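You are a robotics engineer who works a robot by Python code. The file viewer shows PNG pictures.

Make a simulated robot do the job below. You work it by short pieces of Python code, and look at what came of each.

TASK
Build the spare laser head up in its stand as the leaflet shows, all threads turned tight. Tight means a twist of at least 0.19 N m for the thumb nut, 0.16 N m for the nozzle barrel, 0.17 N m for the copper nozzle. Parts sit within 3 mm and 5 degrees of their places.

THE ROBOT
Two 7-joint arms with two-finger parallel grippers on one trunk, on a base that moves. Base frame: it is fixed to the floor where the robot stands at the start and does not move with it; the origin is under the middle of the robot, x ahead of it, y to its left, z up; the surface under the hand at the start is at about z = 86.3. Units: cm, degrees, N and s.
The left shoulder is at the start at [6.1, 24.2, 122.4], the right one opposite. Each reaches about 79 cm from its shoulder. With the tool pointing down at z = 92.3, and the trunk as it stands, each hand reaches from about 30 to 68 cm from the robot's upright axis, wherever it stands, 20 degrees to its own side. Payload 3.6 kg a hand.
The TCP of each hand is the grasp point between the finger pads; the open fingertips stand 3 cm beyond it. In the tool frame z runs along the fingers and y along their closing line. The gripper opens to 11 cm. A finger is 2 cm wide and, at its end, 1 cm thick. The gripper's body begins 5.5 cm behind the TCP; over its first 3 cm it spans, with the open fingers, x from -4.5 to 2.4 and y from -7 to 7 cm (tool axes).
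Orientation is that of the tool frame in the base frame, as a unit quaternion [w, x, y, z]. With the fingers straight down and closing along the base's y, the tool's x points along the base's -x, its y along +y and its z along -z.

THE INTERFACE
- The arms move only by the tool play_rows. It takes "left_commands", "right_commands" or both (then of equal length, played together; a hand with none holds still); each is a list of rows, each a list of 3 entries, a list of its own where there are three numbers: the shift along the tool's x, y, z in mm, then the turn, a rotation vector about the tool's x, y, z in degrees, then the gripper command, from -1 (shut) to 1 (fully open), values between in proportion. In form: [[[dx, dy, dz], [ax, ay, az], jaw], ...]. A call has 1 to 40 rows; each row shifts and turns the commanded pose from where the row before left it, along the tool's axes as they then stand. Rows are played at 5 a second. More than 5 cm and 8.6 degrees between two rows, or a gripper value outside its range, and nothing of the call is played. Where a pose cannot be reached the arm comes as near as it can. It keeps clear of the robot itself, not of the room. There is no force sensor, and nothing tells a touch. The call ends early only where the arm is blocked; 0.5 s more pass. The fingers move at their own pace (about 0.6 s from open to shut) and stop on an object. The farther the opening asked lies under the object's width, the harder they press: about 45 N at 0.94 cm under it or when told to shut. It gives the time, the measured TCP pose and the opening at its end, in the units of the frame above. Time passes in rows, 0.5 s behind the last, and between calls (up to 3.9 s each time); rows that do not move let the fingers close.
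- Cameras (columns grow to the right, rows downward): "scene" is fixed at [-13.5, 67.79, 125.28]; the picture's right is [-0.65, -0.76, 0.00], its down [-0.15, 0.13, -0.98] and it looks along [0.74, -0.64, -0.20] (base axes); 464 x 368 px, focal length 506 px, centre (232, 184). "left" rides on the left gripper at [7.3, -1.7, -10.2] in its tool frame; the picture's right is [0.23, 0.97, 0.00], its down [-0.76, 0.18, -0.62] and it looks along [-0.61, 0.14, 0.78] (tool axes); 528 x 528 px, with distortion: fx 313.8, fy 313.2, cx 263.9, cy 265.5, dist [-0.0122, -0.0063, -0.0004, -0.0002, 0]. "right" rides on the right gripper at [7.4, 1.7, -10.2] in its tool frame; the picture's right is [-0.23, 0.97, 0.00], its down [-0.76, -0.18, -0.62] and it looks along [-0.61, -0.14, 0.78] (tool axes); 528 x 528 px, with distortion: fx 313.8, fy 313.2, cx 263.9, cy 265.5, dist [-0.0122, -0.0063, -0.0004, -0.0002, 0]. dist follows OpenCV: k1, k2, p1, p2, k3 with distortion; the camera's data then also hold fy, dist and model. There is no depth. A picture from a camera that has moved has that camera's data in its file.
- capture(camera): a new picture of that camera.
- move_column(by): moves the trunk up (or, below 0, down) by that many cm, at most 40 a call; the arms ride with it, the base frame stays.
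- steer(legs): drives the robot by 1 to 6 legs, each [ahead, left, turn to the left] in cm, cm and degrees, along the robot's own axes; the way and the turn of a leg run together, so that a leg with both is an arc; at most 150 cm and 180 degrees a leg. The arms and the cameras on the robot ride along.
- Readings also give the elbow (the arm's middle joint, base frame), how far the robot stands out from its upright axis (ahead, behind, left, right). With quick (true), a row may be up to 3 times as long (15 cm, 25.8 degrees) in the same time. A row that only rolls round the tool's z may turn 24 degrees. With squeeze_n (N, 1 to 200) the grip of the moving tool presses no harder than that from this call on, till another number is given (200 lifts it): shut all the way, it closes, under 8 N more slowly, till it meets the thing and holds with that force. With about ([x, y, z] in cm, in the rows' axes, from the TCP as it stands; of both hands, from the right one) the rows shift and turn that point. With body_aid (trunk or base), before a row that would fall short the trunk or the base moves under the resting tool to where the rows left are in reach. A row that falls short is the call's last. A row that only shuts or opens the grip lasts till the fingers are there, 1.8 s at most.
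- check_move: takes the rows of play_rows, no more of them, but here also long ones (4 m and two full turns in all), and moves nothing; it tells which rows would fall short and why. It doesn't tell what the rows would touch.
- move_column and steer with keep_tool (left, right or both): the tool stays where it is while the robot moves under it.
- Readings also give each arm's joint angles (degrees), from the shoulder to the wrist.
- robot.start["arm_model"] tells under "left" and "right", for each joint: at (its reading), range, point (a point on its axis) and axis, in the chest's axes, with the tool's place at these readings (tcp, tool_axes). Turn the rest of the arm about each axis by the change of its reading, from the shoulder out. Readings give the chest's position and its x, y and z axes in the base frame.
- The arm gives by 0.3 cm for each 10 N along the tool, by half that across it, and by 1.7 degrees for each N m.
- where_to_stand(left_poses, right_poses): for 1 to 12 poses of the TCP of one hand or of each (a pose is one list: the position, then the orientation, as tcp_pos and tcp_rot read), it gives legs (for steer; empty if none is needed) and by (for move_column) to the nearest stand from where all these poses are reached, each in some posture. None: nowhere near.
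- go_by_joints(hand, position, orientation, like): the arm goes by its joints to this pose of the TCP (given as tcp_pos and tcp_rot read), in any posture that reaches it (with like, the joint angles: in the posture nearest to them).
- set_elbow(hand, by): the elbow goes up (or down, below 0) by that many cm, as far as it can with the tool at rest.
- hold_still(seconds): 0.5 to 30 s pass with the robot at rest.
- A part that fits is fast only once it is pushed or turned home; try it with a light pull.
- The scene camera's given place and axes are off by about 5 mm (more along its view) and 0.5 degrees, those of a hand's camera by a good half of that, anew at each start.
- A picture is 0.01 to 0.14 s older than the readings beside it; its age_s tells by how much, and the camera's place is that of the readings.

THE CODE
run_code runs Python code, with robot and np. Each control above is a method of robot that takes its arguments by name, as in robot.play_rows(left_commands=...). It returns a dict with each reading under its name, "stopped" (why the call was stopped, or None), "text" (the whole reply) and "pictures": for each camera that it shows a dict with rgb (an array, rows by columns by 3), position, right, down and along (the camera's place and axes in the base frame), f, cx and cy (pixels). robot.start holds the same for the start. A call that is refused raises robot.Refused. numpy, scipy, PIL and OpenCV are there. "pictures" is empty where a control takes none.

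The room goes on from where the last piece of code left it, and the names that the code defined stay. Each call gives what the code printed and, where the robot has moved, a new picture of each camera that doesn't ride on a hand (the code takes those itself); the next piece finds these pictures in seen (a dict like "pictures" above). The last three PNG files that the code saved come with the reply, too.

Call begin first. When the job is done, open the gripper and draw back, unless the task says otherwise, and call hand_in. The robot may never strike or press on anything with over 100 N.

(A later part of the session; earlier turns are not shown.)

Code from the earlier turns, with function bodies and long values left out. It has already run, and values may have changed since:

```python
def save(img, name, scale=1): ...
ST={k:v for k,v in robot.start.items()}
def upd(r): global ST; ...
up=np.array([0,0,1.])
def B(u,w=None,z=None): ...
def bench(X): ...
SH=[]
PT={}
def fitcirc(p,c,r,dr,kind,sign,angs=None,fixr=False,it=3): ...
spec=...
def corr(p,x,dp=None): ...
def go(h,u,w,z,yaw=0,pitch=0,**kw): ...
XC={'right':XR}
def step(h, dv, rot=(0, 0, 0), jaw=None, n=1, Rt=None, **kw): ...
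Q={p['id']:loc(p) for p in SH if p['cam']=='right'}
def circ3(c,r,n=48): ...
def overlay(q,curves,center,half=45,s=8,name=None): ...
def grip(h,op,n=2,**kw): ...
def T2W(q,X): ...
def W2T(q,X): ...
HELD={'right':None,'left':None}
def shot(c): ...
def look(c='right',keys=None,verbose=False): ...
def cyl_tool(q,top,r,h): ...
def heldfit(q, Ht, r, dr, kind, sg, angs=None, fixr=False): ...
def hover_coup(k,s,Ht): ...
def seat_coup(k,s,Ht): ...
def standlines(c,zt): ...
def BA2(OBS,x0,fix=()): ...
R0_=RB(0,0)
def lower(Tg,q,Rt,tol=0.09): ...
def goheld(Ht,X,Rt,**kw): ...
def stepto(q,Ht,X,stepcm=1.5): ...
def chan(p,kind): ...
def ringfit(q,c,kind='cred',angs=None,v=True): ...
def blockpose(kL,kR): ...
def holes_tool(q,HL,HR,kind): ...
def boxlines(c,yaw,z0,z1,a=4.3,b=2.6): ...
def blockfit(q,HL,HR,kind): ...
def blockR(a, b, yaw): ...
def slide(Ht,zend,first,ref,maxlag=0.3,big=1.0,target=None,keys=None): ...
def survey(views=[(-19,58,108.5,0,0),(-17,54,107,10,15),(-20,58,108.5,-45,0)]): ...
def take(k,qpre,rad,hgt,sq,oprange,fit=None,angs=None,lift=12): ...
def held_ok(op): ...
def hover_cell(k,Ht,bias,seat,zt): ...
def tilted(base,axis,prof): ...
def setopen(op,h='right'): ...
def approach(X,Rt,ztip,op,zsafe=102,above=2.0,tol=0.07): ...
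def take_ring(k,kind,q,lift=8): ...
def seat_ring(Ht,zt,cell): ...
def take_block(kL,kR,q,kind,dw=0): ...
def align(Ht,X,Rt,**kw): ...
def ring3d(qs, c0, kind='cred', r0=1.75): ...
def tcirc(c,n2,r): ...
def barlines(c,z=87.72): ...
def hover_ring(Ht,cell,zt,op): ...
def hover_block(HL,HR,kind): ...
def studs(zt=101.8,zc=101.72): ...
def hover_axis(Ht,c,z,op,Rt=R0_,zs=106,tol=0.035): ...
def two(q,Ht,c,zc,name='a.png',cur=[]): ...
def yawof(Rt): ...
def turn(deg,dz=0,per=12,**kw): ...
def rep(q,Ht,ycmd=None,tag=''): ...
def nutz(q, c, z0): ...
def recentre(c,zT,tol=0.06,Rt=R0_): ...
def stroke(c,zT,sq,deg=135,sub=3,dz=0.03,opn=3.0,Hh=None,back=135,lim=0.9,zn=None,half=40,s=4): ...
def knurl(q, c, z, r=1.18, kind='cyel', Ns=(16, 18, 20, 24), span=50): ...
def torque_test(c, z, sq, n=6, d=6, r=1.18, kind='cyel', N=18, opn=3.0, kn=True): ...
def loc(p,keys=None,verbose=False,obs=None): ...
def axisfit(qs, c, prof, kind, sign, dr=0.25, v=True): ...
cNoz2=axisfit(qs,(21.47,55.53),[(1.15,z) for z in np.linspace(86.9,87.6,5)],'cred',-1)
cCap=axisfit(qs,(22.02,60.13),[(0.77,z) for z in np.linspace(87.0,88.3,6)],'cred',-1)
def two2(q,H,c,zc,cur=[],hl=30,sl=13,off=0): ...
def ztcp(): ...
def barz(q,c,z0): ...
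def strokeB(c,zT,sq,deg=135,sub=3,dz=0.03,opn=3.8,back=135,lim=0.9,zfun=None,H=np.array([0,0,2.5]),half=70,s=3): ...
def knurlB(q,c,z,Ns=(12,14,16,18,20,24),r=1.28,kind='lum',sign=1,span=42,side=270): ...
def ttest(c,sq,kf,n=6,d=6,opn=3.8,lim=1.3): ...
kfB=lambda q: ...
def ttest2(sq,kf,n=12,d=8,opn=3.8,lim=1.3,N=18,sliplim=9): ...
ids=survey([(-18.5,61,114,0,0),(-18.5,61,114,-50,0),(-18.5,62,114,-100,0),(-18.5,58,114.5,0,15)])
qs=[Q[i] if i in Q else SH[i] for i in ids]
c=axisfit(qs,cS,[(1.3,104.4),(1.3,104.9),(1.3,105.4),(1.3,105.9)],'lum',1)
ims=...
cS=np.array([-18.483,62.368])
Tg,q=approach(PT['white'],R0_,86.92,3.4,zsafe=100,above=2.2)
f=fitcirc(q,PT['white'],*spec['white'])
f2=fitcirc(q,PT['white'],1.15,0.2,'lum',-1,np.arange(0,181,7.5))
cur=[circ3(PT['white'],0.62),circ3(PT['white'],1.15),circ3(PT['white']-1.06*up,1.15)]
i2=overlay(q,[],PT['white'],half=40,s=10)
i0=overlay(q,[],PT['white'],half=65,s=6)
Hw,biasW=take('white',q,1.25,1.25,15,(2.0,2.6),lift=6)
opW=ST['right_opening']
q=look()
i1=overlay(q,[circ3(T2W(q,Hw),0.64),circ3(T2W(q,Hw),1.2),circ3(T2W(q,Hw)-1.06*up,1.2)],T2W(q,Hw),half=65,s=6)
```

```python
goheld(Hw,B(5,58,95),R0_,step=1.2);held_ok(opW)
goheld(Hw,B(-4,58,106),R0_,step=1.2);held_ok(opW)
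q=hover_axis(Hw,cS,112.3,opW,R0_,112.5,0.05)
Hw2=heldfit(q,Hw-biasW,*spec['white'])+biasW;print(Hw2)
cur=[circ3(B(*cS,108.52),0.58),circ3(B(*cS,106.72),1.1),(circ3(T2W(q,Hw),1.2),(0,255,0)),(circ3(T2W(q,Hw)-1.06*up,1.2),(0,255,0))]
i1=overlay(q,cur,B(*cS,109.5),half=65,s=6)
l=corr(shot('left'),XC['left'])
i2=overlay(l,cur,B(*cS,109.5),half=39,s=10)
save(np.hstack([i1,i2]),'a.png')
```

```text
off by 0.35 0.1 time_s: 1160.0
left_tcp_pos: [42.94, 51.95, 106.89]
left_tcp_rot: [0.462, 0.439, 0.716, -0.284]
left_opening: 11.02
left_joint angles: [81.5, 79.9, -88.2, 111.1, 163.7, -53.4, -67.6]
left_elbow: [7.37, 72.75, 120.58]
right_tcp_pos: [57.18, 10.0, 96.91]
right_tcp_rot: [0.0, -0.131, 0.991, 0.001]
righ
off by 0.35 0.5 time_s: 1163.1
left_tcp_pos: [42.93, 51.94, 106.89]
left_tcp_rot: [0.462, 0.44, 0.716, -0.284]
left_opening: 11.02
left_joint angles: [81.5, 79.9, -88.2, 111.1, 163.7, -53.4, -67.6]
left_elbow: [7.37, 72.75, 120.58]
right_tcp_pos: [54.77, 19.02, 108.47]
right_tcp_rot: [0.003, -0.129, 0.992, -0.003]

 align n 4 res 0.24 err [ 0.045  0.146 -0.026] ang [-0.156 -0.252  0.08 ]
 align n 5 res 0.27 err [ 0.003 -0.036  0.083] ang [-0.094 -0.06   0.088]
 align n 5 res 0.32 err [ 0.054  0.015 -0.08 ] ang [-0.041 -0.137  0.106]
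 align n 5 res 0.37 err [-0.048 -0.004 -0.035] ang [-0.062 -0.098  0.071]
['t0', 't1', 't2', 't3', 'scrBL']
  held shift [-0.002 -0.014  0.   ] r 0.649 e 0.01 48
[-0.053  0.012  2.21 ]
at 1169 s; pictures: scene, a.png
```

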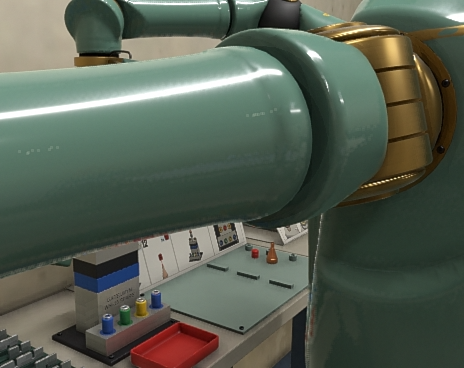

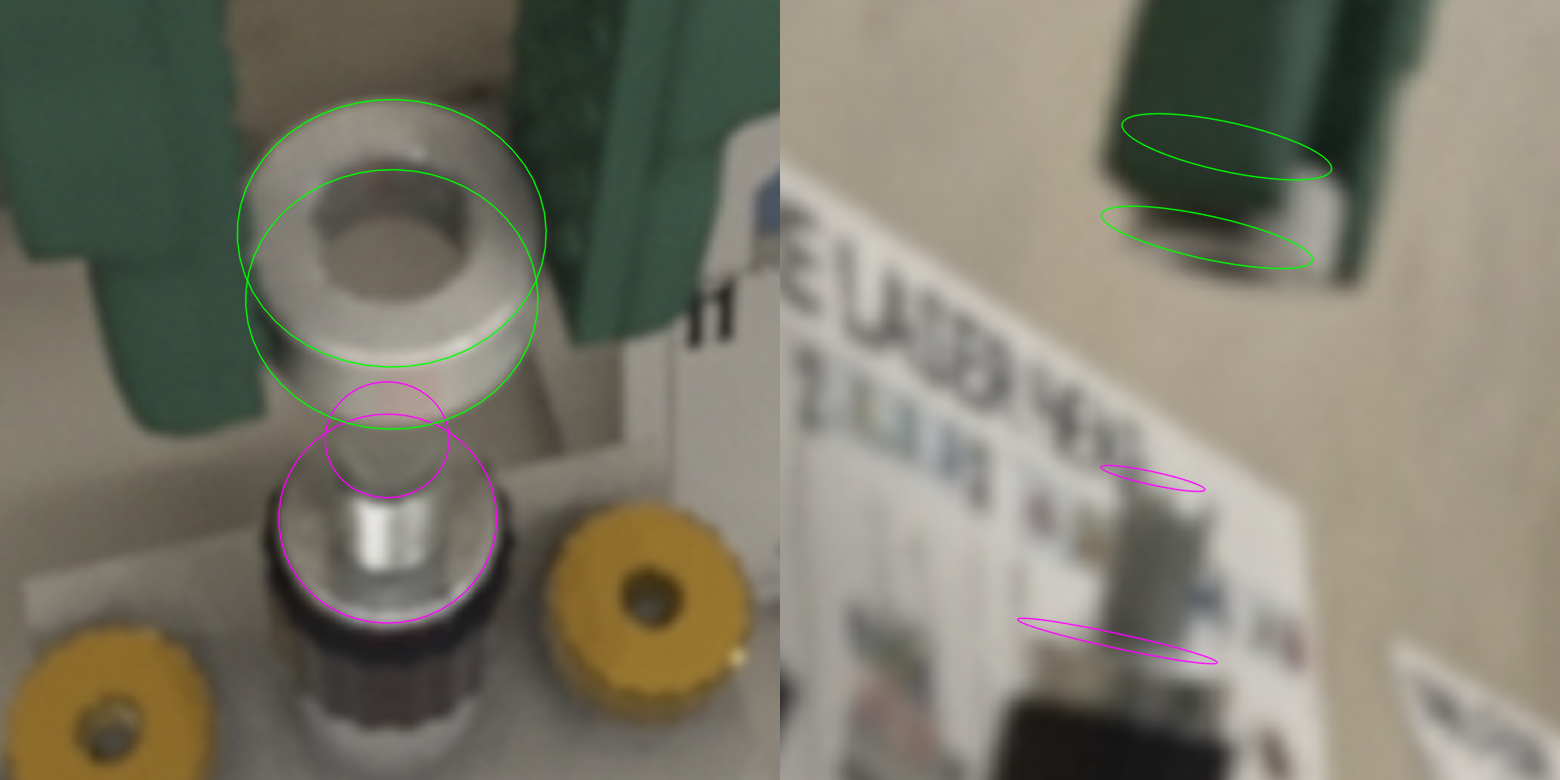

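```python
Hw=(Hw+Hw2)/2
stepto(q,Hw,B(*cS,109.9));q=align(Hw,B(*cS,109.9),R0_,atol=0.4,tol=0.035,iters=6);print(q['used']);held_ok(opW)
print(knurlB(q,cS,104.12,(18,)))
f=fitcirc(q,B(*cS,104.12),1.28,0.2,'lum',1,np.arange(215,326,5),fixr=True);print(bench(f[0]),f[1:])
save(two2(q,Hw,cS,108.5,off=-1),'a.png')
q,zc=slide(Hw,108.6,[0.2,0.15,0.15,0.15,0.2,0.2],R0_,maxlag=0.18,big=0.25)
save(two2(q,Hw,cS,108,off=-1),'b.png')
Hw2=heldfit(q,Hw-biasW,*spec['white'])+biasW;print(Hw2,ST['right_opening'])
```

```text
align n 5 res 0.28 err [ 0.019 -0.014  0.087] ang [-0.093 -0.113  0.057]
['t0', 't1', 't2', 't3', 'scrBL']
{18: (0.021, 5.5)}
[-18.498  62.294 104.12 ] (1.28, 0.013526986887098191, 21)
 cmd 109.6 pos [-18.513  62.416 109.592] lag -0.01 n 4 ang [-0.051 -0.131  0.11 ]
 cmd 109.45 pos [-18.477  62.382 109.525] lag 0.07 n 4 ang [-0.055 -0.114  0.098]
 cmd 109.3 pos [-18.529  62.337 109.293] lag -0.01 n 5 ang [-0.039 -0.156  0.082]
 cmd 109.15 pos [-18.512  62.336 109.164] lag 0.01 n 5 ang [-0.033 -0.051  0.093]
 cmd 108.95 pos [-18.497  62.372 109.014] lag 0.06 n 5 ang [-0.062 -0.122  0.094]
 cmd 108.75 pos [-18.487  62.382 108.81 ] lag 0.06 n 4 ang [-0.077 -0.085  0.078]
 cmd 108.6 pos [-18.535  62.3   108.628] lag 0.03 n 5 ang [-0.099 -0.094  0.072]
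  held shift [0.007 0.009 0.   ] r 0.652 e 0.003 48
[-0.069  0.004  2.21 ] 2.27
at 1174 s; pictures: scene, a.png, b.png
```

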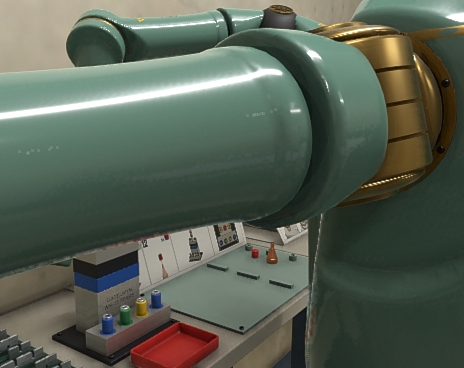

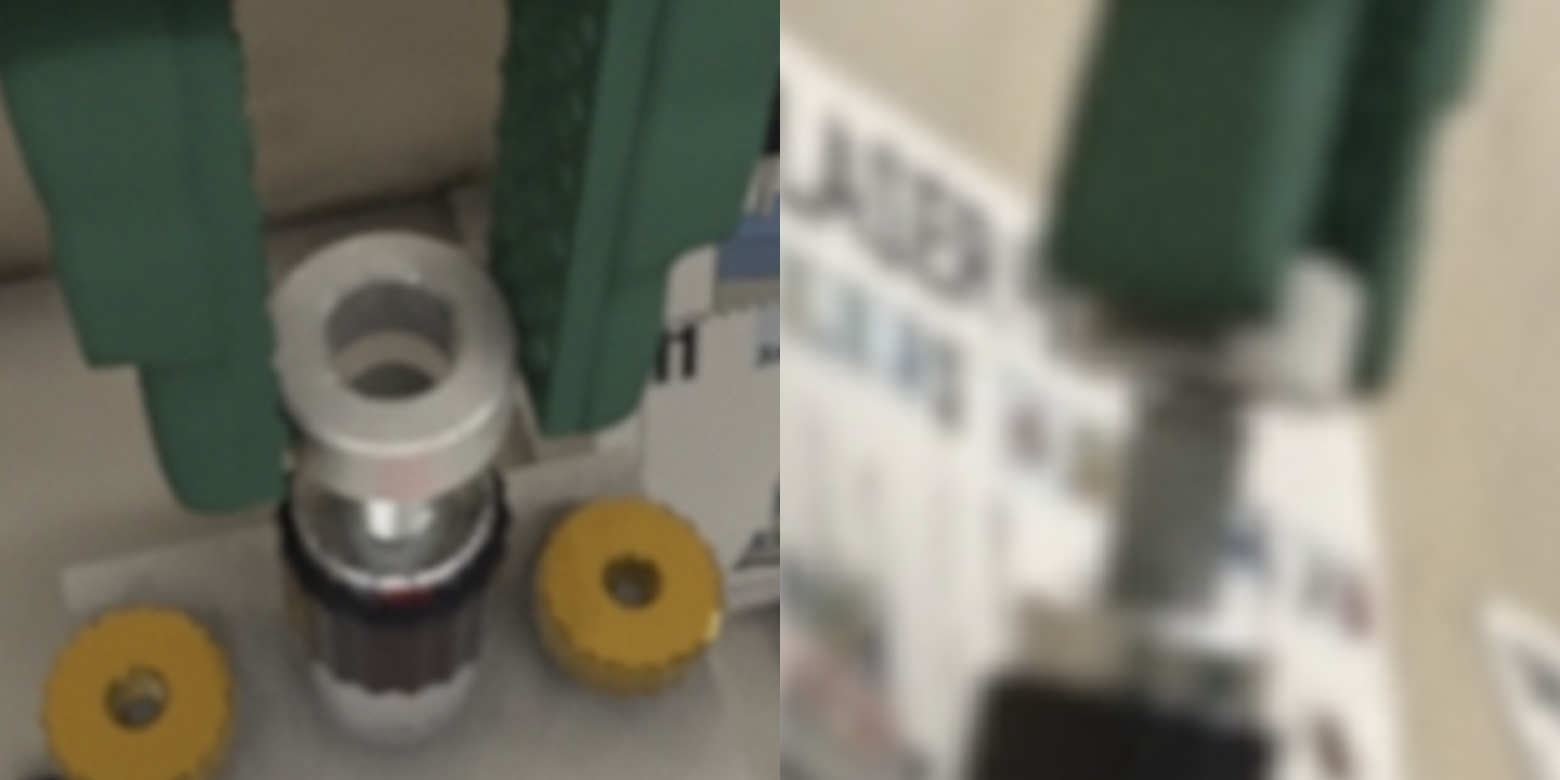

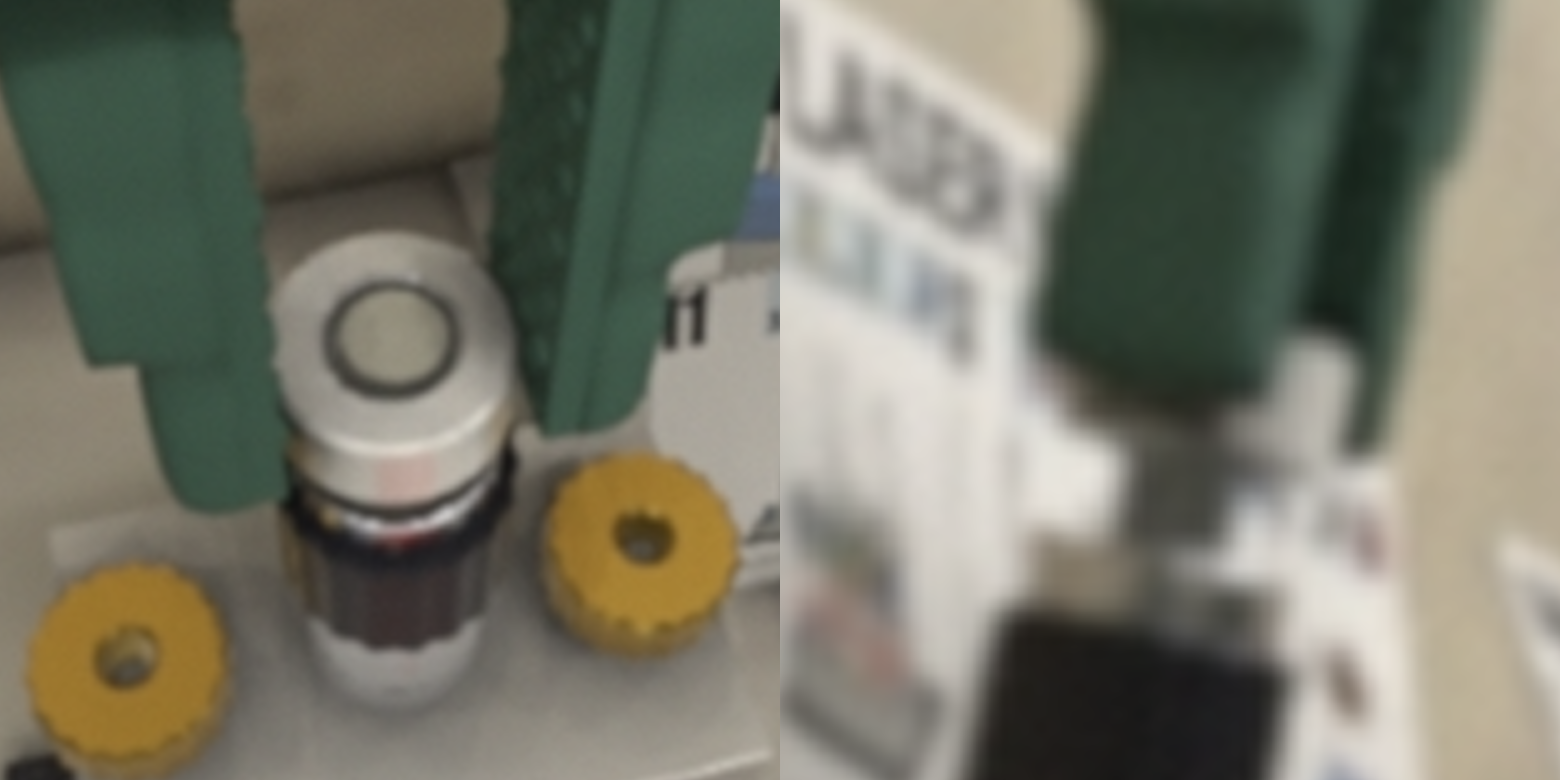

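```python
q,zc=slide(Hw,107.58,[0.3,0.25,0.2,0.1,0.1,0.1],R0_,maxlag=0.15,big=0.1)
save(two2(q,Hw,cS,107.5,off=-1),'b.png')
print(ST['right_opening'])
```

```text
cmd 108.33 pos [-18.509  62.359 108.357] lag 0.02 n 5 ang [-0.033 -0.155  0.077]
 cmd 108.08 pos [-18.518  62.394 108.096] lag 0.01 n 4 ang [-0.076 -0.145  0.059]
 cmd 107.88 pos [-18.477  62.334 107.907] lag 0.02 n 5 ang [-0.027 -0.093  0.078]
 cmd 107.78 pos [-18.496  62.409 107.841] lag 0.06 n 4 ang [-0.05  -0.139  0.096]
 cmd 107.68 pos [-18.553  62.305 107.765] lag 0.08 n 5 ang [-0.089 -0.048  0.085]
 cmd 107.58 pos [-18.515  62.306 107.771] lag 0.19 n 5 ang [ 0.087 -0.082  0.051]
HANGS
2.26
at 1178 s; pictures: scene, b.png
```

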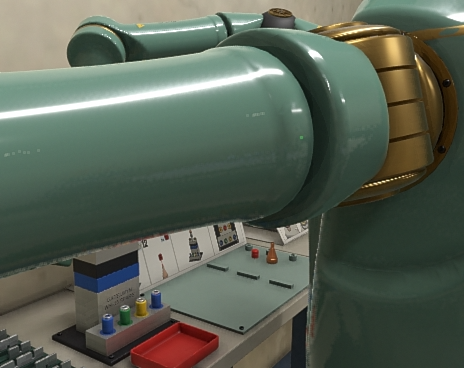

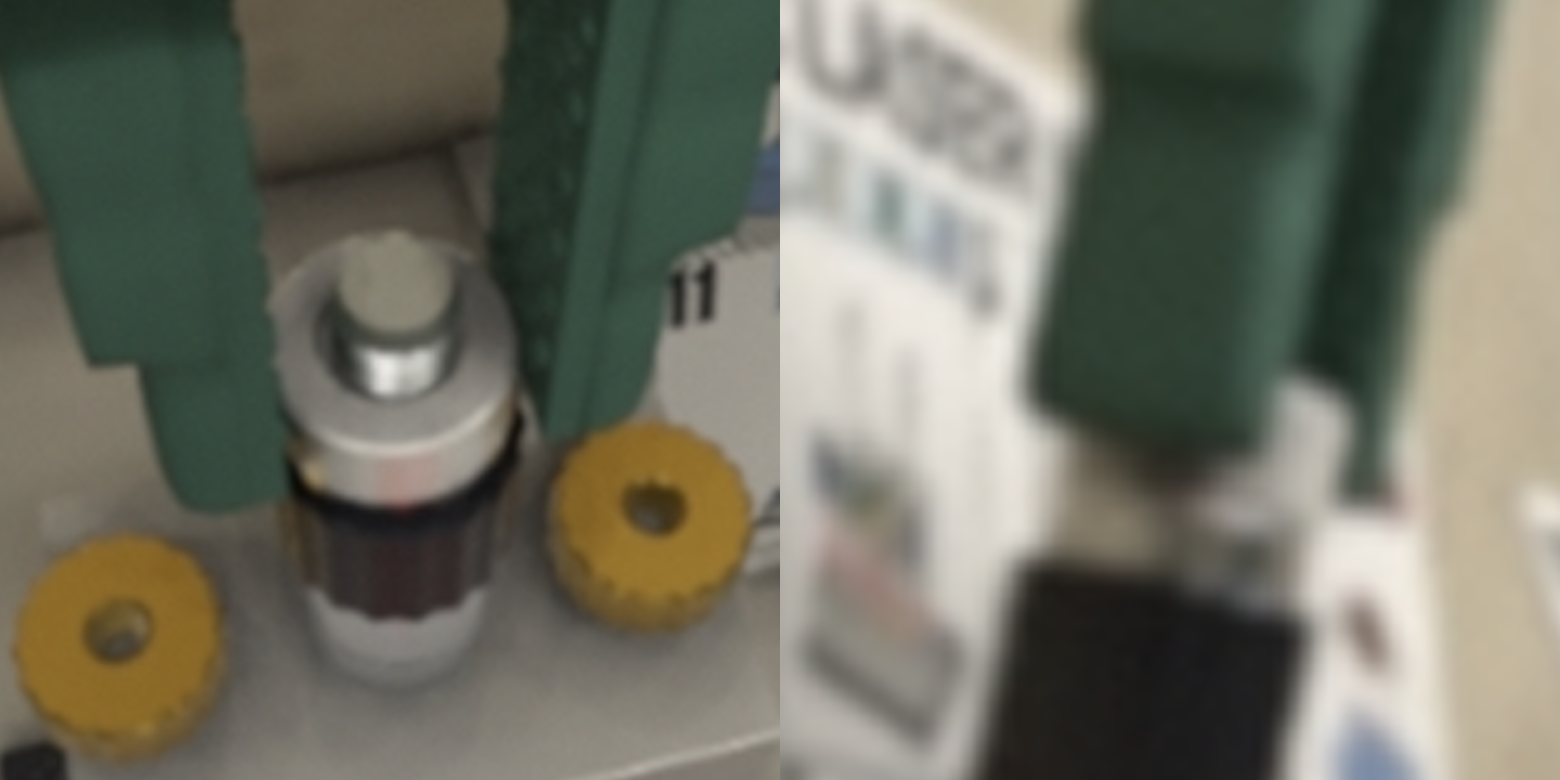

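```python
step('right',(0,0,0.13),n=2,Rt=q['TR'])
setopen(4.2);HELD['right']=None
step('right',(0,0,4.5),n=4,Rt=q['TR'])
q=look()
f=fitcirc(q,B(*cS,107.77),1.2,0.2,'lum',-1,np.arange(180,361,7.5));print(bench(f[0]),f[1:])
cur=[circ3(B(*cS,108.52),0.58),circ3(B(*cS,107.77),1.2),circ3(B(*cS,106.72),1.2)]
i1=overlay(q,cur,B(*cS,107.5),half=65,s=6)
l=corr(shot('left'),XC['left'])
i2=overlay(l,[],B(*cS,107),half=30,s=13)
save(np.hstack([i1,i2]),'a.png')
```

```text
[-18.483  62.397 107.77 ] (np.float64(1.2178608192542228), 0.0065019398211847435, 25)
at 1181 s; pictures: scene, a.png
```

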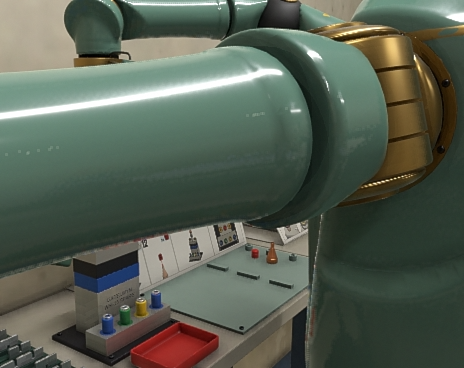

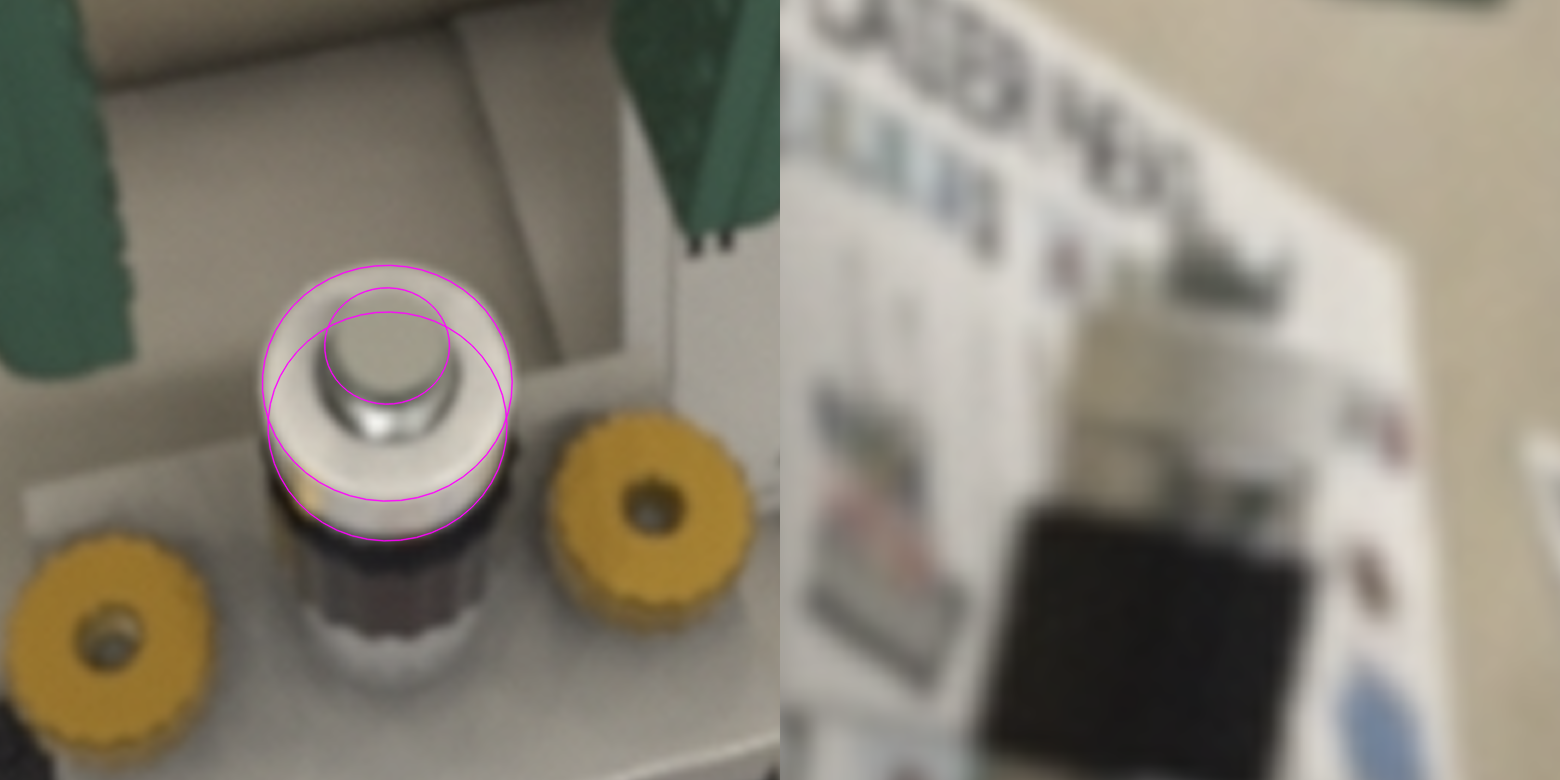

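```python
go('right',-4,58,115);setopen(8);go('right',19,56,104)
ids=survey([(21.5,56,98.5,0,0),(21.5,56.5,98.5,-45,0),(21.5,56.5,98.5,-90,0),(21.5,53,97,0,20)])
qs=[Q[i] for i in ids]
print([(q['used'],round(q['res'],2)) for q in qs])
cN=axisfit(qs,cNoz2,[(1.18,87.0),(1.18,87.3),(1.18,87.6)],'cyel',-1)
cN2=axisfit(qs,cNoz2,[(0.36,90.6),(0.36,90.9),(0.36,91.2)],'lum',-1,dr=0.2)
cC=axisfit(qs,cCap,[(0.75,87.2),(0.75,87.6),(0.75,88.0),(0.75,88.3)],'cred',-1)
pn=[(1.21,0),(1.21,1.0),(0.36,3.6),(0.36,4.7)]
ims=[overlay(q,[circ3(B(*cN,86.72+h),r) for r,h in pn]+[circ3(B(*cC,86.72+h),0.75) for h in(0,1.78)],B(21.7,57.5,88.5),half=78,s=5) for q in qs]
save(np.vstack([np.hstack(ims[:2]),np.hstack(ims[2:])]),'a.png')
```

```text
[(['h1', 'h2', 'h3'], np.float64(0.2)), (['scrFR', 'h0', 'h1', 'h2', 'h3', 'scrBR'], np.float64(0.15)), (['h1', 'h2'], np.float64(0.1)), (['h1', 'h2', 'h3'], np.float64(0.16))]
axis [21.568 55.654] res [ 0.019 -0.037  0.03   0.007] r [1.2  1.23 1.21 1.2 ]
axis [21.554 55.582] res [-0.003 -0.013  0.011  0.012] r [0.26 0.25 0.24 0.43]
axis [22.049 60.206] res [-0.    -0.003  0.002  0.002] r [0.75 0.75 0.8  0.72]
at 1194 s; pictures: scene, a.png
```

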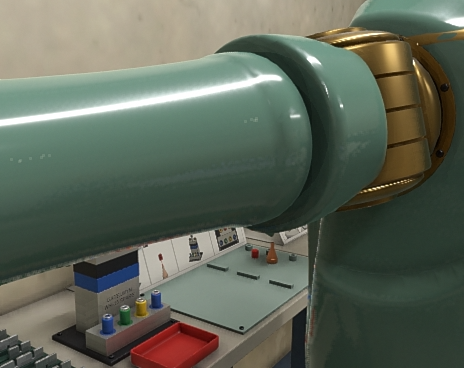

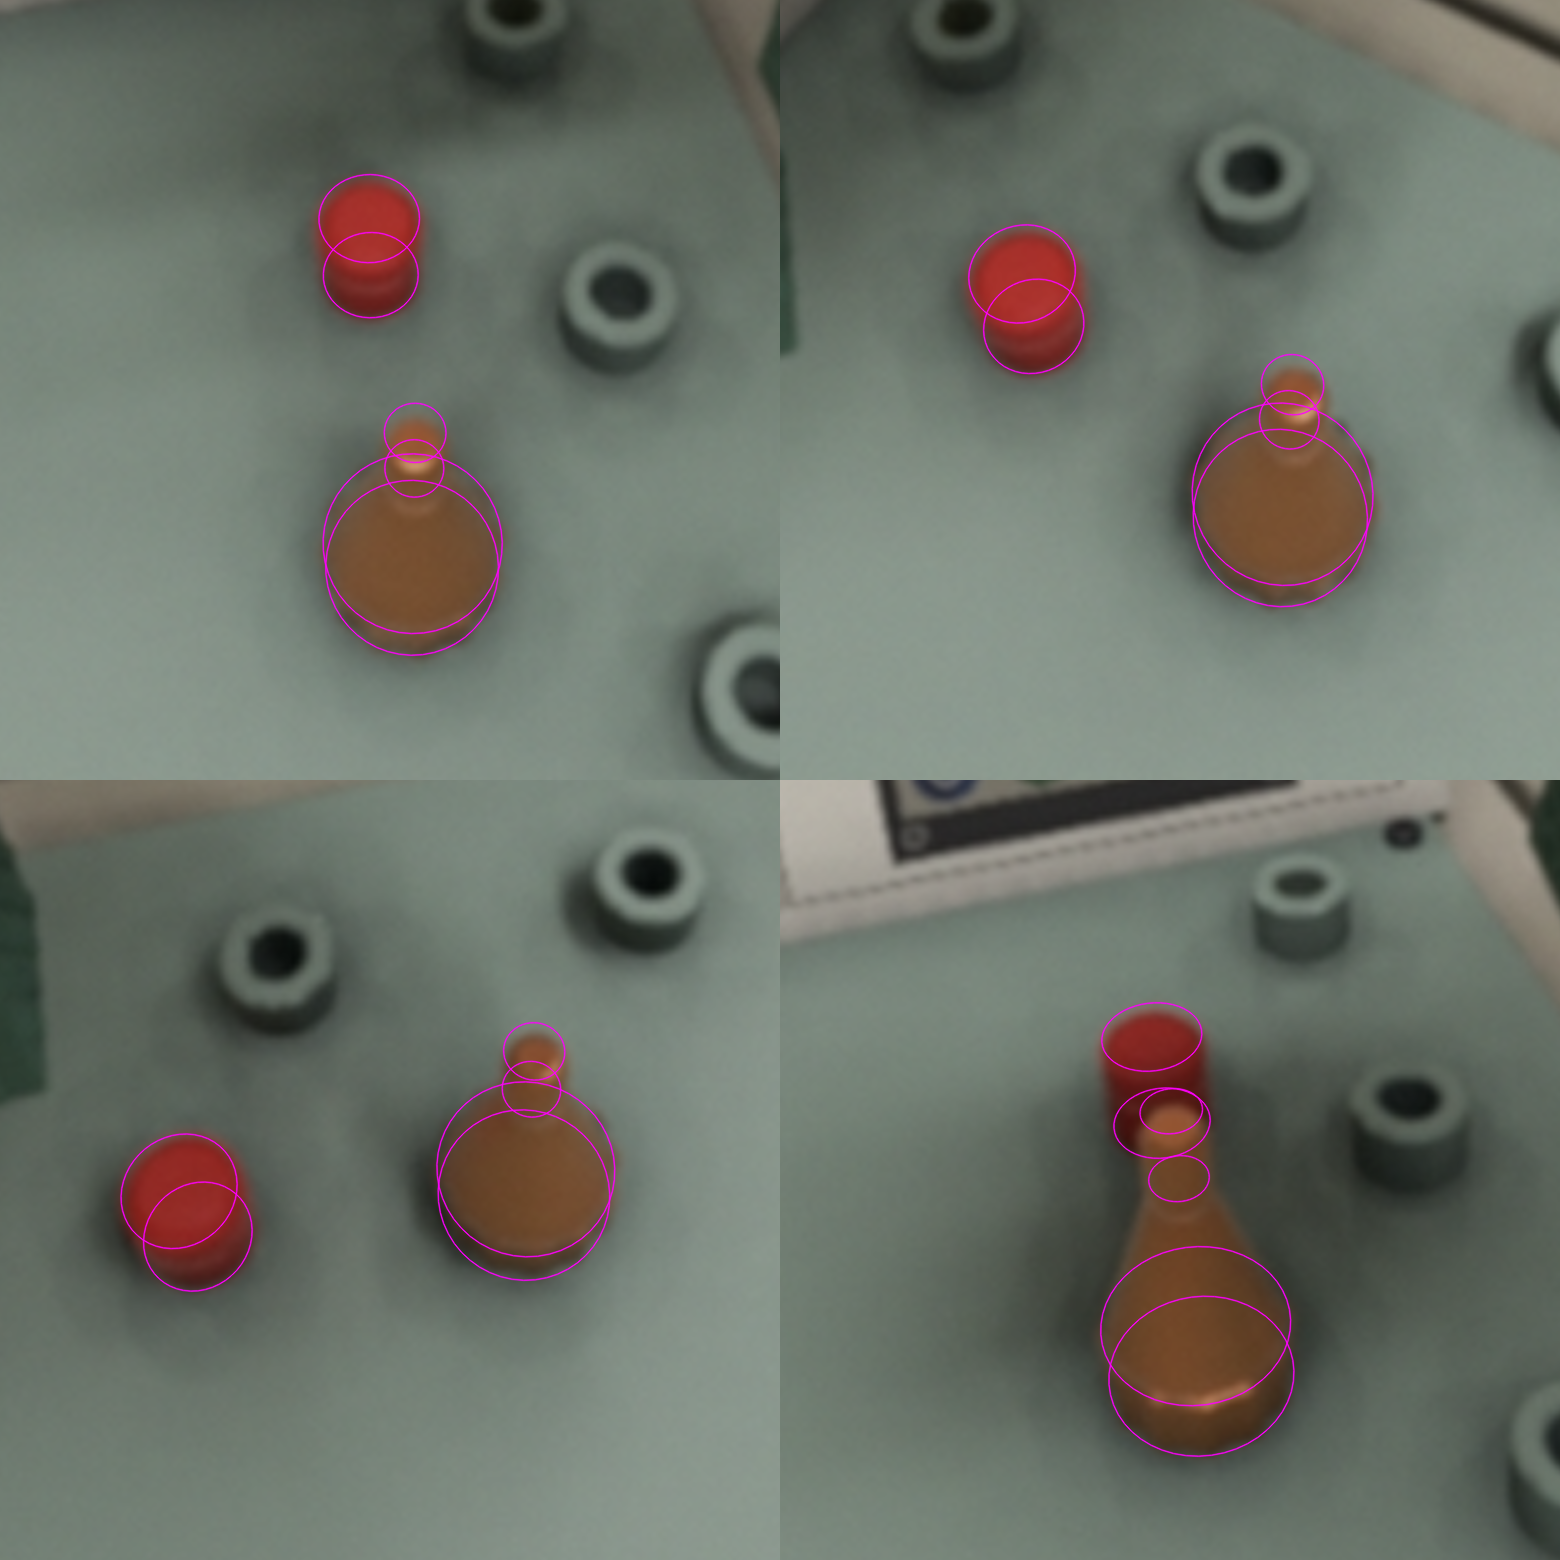

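```python
cN=np.array([21.562,55.625])
go('right',21.5,55.5,99);setopen(3.5)
Tg,q=approach(B(*cN,87),R0_,86.86,3.5,zsafe=98,above=2.2)
pn=[(1.2,0),(1.2,1.0),(0.36,3.4),(0.3,4.45)]
cur=[circ3(B(*cN,86.72+h),r) for r,h in pn]
i0=overlay(q,cur,B(*cN,88.5),half=78,s=5);print(q['used'])
angN=np.arange(190,351,5)
f=fitcirc(q,B(*cN,86.72),1.2,0.2,'cyel',-1,angN,fixr=True);print(bench(f[0]),f[1:])
q=lower(Tg,q,R0_,tol=0.06);print(q['used'],bench(q['T']))
f=fitcirc(q,B(*cN,86.72),1.2,0.2,'cyel',-1,angN,fixr=True);print(bench(f[0]),f[1:])
i1=overlay(q,cur,B(*cN,88.5),half=78,s=5)
save(np.hstack([i0,i1]),'a.png')
```

```text
fine n 1 res 0.01 err [ 0.004 -0.009 -0.082] ang [-0.101  0.53   0.125]
 fine n 1 res 0.02 err [-0.055  0.01   0.091] ang [-0.055 -0.226 -0.252]
['h1']
[21.587 55.67  86.72 ] (1.2, 0.018033870665156382, 33)
 fine n 1 res 0.02 err [-0.032  0.013 -0.133] ang [ 0.013 -0.171 -0.322]
 fine n 1 res 0.0 err [-0.032 -0.03   0.027] ang [ 0.028 -0.184 -0.376]
['h1'] [21.594 55.655 89.833]
[21.575 55.679 86.72 ] (1.2, 0.021351409608899585, 33)
at 1200 s; pictures: scene, a.png
```

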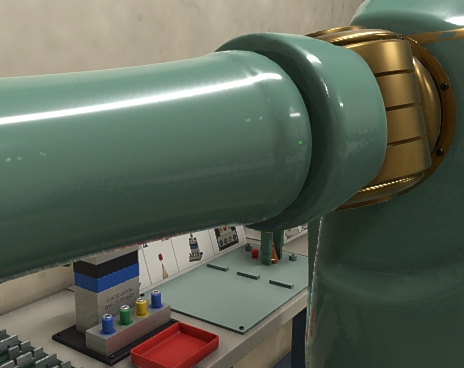

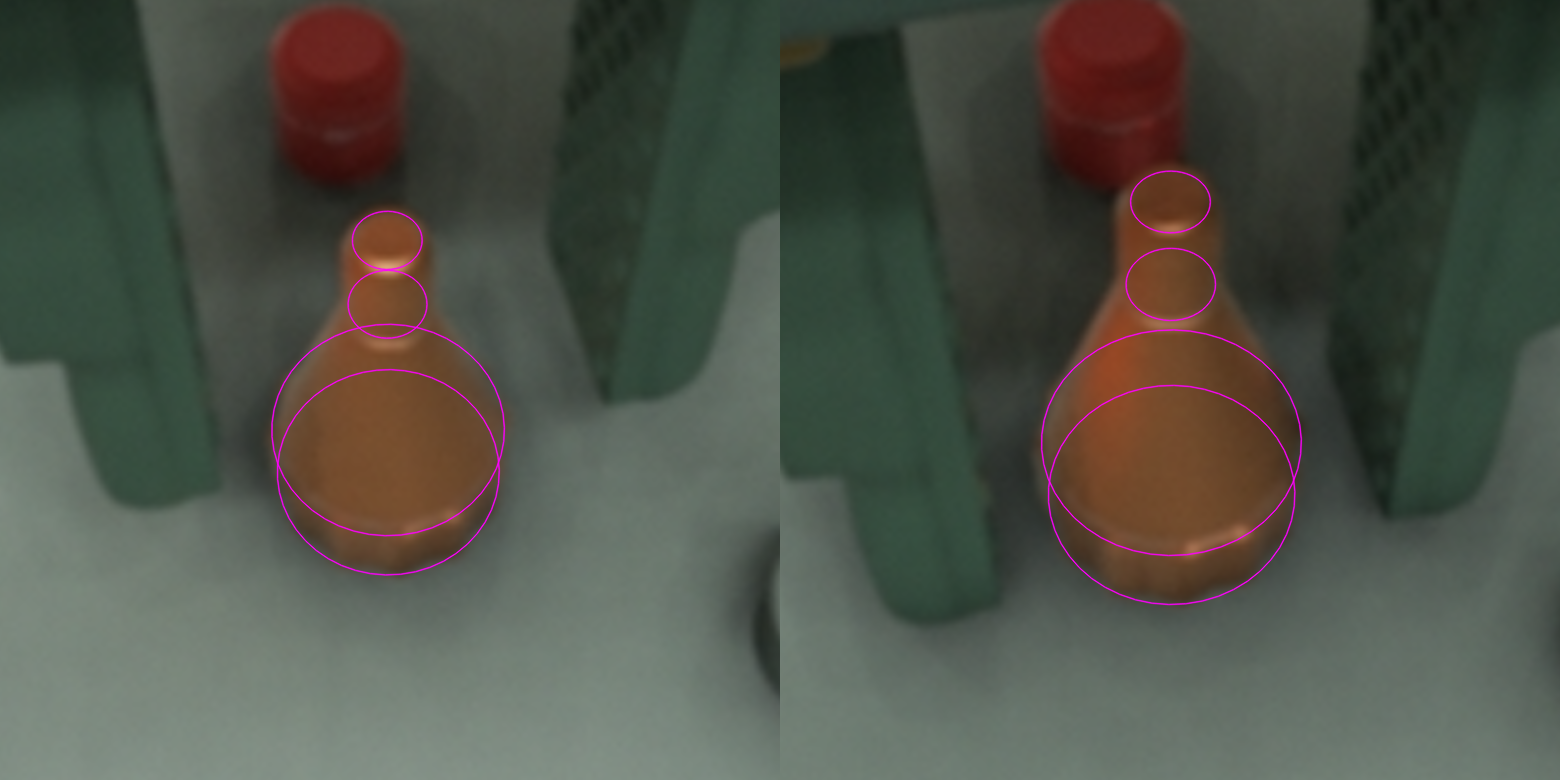

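```python
qpre=q;Hn=W2T(q,B(*cN,86.72));Hn[1]=Hn[1]
def nozfit(q,H,v=True):
    X=T2W(q,H);ax=-q['TR'].apply([0,0,1])
    f=fitcirc(q,X,1.2,0.2,'cyel',-1,np.arange(215,326,4)+yawof(q['TR']),fixr=True)
    g=fitcirc(q,X+4.45*ax,0.34,0.2,'cyel',-1,np.arange(0,181,10)+yawof(q['TR']),fixr=True)
    a=W2T(q,f[0]);b=W2T(q,g[0]) if g is not None else None
    if v: print('  base',a,round(f[2],3),'tip',b,None if g is None else round(g[2],3))
    return a,b
a0,b0=nozfit(q,Hn);print('Hn',Hn)
opN=grip('right',0,n=3,squeeze_n=20);print(opN);assert 2.1<opN<2.6
HELD['right']=cyl_tool(qpre,B(*cN,86.72+4.5),1.25,4.5)
q=look();a1,b1=nozfit(q,Hn);i0=overlay(q,[],T2W(q,Hn)+1.8*up,half=78,s=5)
step('right',(0,0,0.8),n=3,Rt=q['TR']);upd(robot.hold_still(seconds=1.5));q=look();held_ok(opN);a2,b2=nozfit(q,Hn)
step('right',(0,0,4),n=4,Rt=q['TR']);q=look();held_ok(opN);a3,b3=nozfit(q,Hn)
Hn1=Hn+(a3-a0);Hn1[2]=Hn[2];print(Hn1,ST['right_opening'])
cur=[T2W(q,[[Hn1[0]+r*np.cos(t),Hn1[1]+r*np.sin(t),Hn1[2]-h] for t in np.linspace(0,2*np.pi,50)]) for r,h in pn]
i1=overlay(q,cur,T2W(q,Hn)+1.8*up,half=78,s=5)
save(np.hstack([i0,i1]),'a.png')
```

```text
base [-0.033  0.001  3.113] 0.021 tip [-0.054  0.04  -1.337] 0.007
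Hn [0.02  0.031 3.113]
2.36
  base [-0.062 -0.005  3.113] 0.019 tip [ 0.027 -0.019 -1.337] 0.033
  base [-0.032  0.017  3.113] 0.014 tip [ 0.078 -0.003 -1.336] 0.009
  base [-0.062 -0.011  3.113] 0.019 tip [ 0.022  0.011 -1.337] 0.013
[-0.009  0.018  3.113] 2.36
at 1206 s; pictures: scene, a.png
```

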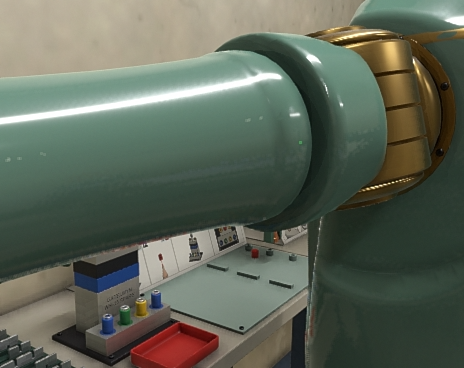

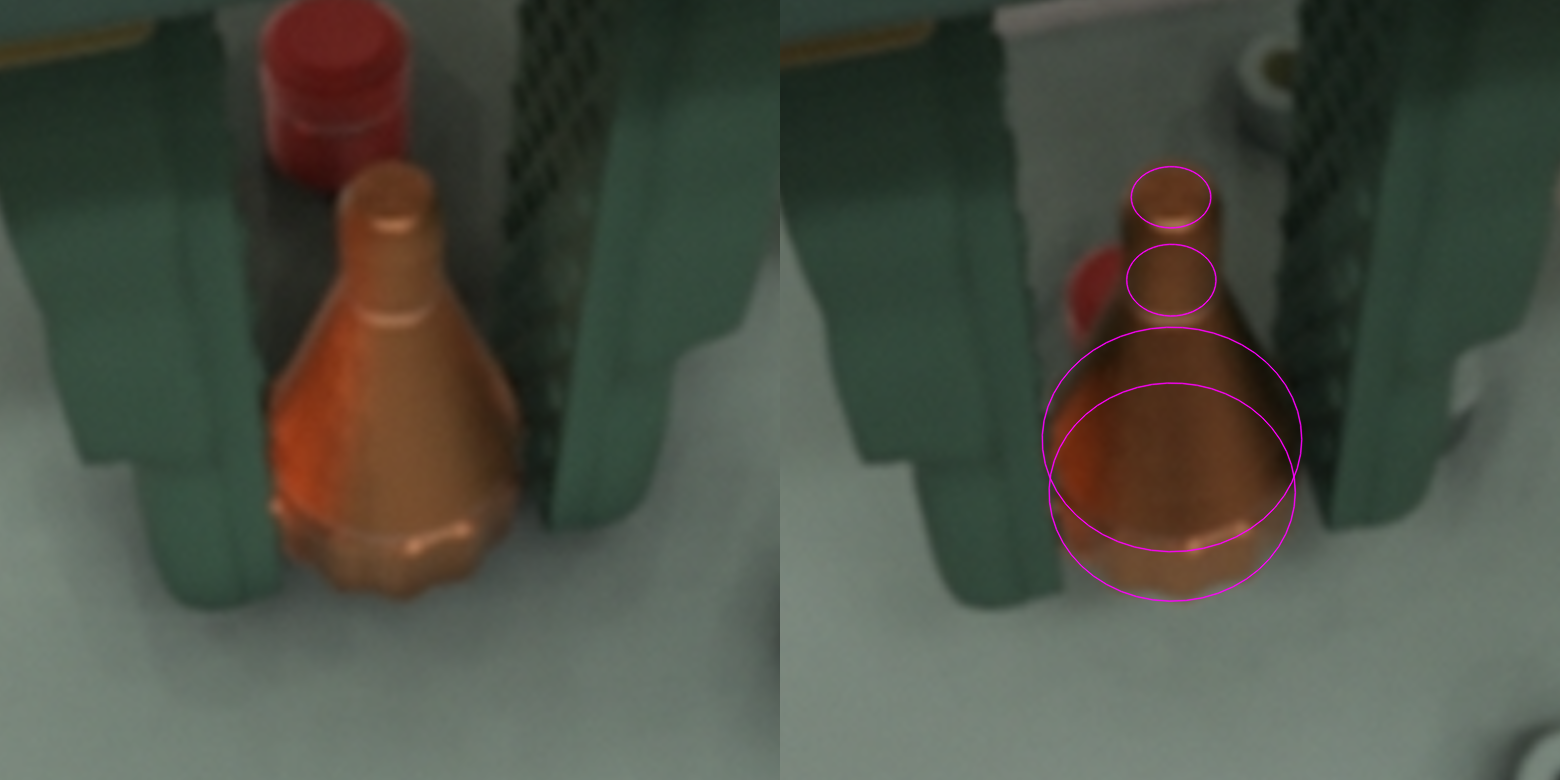

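```python
Hn=Hn1
goheld(Hn,B(5,57,94),R0_,step=1.2);held_ok(opN)
goheld(Hn,B(-4,58,105),R0_,step=1.2);held_ok(opN)
q=hover_axis(Hn,cS,111.6,opN,R0_,111.8,0.05)
nozfit(q,Hn)
def nozcur(q,H): return [(T2W(q,[[H[0]+r*np.cos(t),H[1]+r*np.sin(t),H[2]-h] for t in np.linspace(0,2*np.pi,50)]),(0,255,0)) for r,h in pn]
cur=[circ3(B(*cS,108.52),0.58),circ3(B(*cS,107.77),1.2)]+nozcur(q,Hn)
i1=overlay(q,cur,B(*cS,112),half=78,s=5)
l=corr(shot('left'),XC['left'])
i2=overlay(l,cur,B(*cS,110),half=39,s=10)
save(np.hstack([i1,i2]),'a.png')
```

```text
off by 0.34 0.3 time_s: 1216.2
left_tcp_pos: [42.98, 51.92, 106.68]
left_tcp_rot: [0.462, 0.44, 0.716, -0.284]
left_opening: 11.02
left_joint angles: [81.8, 80.1, -88.1, 111.4, 163.6, -53.5, -67.1]
left_elbow: [7.44, 72.96, 120.51]
right_tcp_pos: [55.69, 33.76, 114.79]
right_tcp_rot: [-0.001, -0.13, 0.991, 0.002]
r
 align n 5 res 0.16 err [-0.228 -0.101  0.07 ] ang [ 0.19  -0.066 -0.014]
 align n 5 res 0.12 err [ 0.047  0.007 -0.041] ang [ 0.113 -0.082 -0.01 ]
 align n 3 res 0.1 err [-0.016 -0.072 -0.016] ang [ 0.176 -0.127 -0.039]
 align n 5 res 0.22 err [ 0.001 -0.027 -0.024] ang [ 0.177 -0.06  -0.011]
['t0', 't1', 't2', 't3', 'scrBL']
  base [-0.085 -0.027  3.113] 0.026 tip [ 0.035  0.018 -1.336] 0.011
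at 1218 s; pictures: scene, a.png
```

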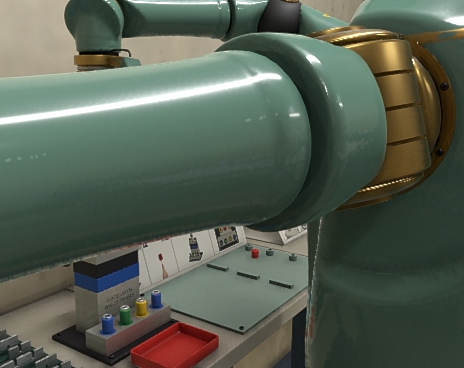

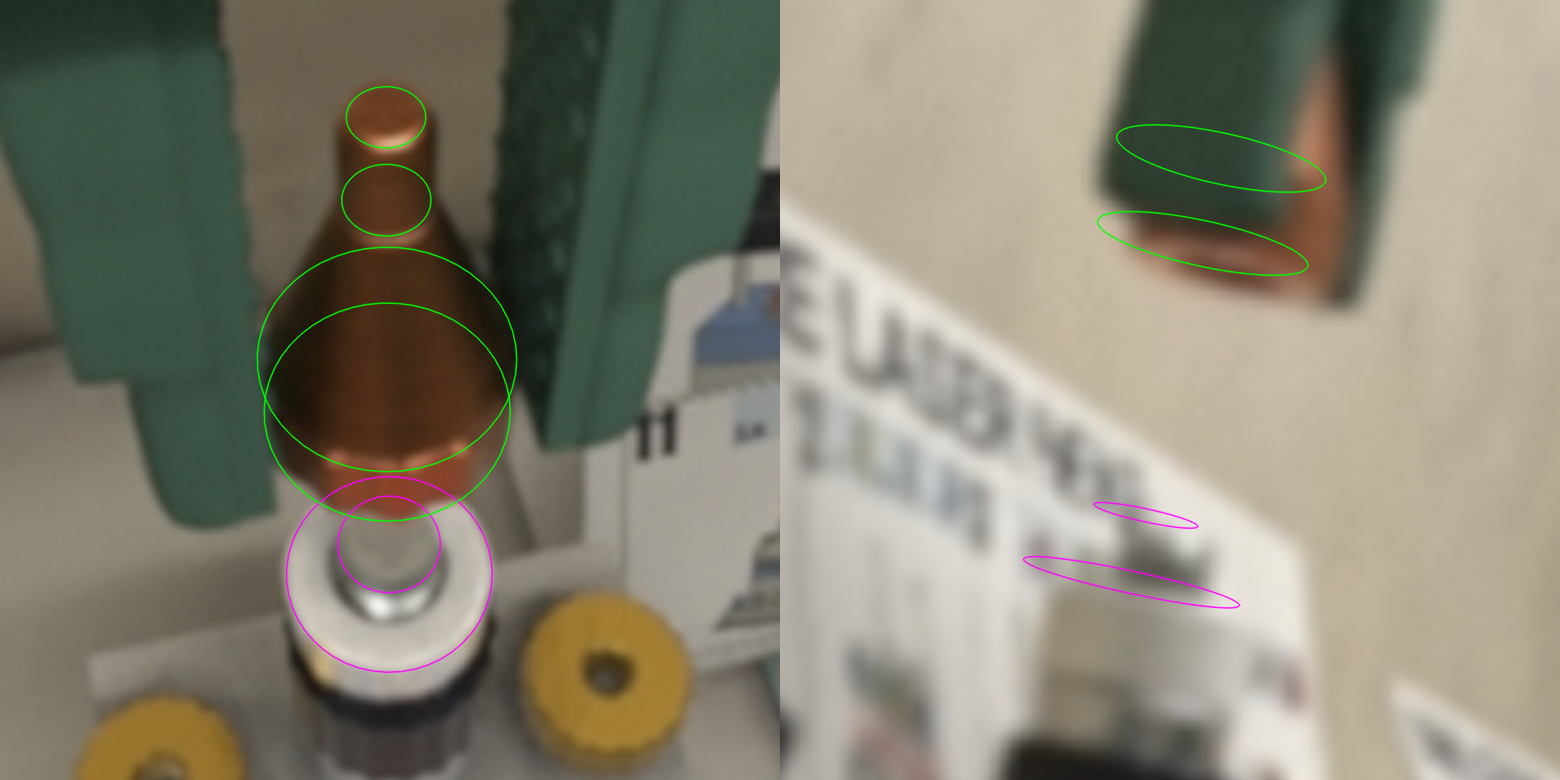

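```python
stepto(q,Hn,B(*cS,108.85));q=align(Hn,B(*cS,108.85),R0_,atol=0.4,tol=0.035,iters=6);print(q['used']);held_ok(opN)
save(two2(q,Hn,cS,108.5,off=1.2),'a.png')
q,zc=slide(Hn,107.7,[0.2,0.15,0.15,0.15,0.15,0.1],R0_,maxlag=0.17,big=0.1)
save(two2(q,Hn,cS,108.5,off=1.2),'b.png')
nozfit(q,Hn);print(ST['right_opening'])
```

```text
align n 4 res 0.14 err [-0.031  0.06  -0.033] ang [ 0.207 -0.009 -0.057]
 align n 5 res 0.45 err [-0.005  0.019  0.086] ang [ 0.162 -0.098 -0.023]
['t0', 't1', 't2', 't3', 'scrBL']
 cmd 108.56 pos [-18.485  62.394 108.583] lag 0.02 n 5 ang [ 0.249 -0.032 -0.006]
 cmd 108.41 pos [-18.483  62.381 108.479] lag 0.07 n 5 ang [ 0.186 -0.017 -0.012]
 cmd 108.26 pos [-18.459  62.408 108.248] lag -0.01 n 5 ang [ 0.206 -0.085  0.068]
 cmd 108.11 pos [-18.469  62.4   108.256] lag 0.14 n 5 ang [ 0.349  0.361 -0.328]
 cmd 107.96 pos [-18.466  62.385 108.237] lag 0.28 n 5 ang [ 0.337  0.389 -0.32 ]
HANGS
  base [-0.038  0.049  3.114] 0.024 tip [ 0.037  0.053 -1.337] 0.01
2.34
at 1222 s; pictures: scene, a.png, b.png
```

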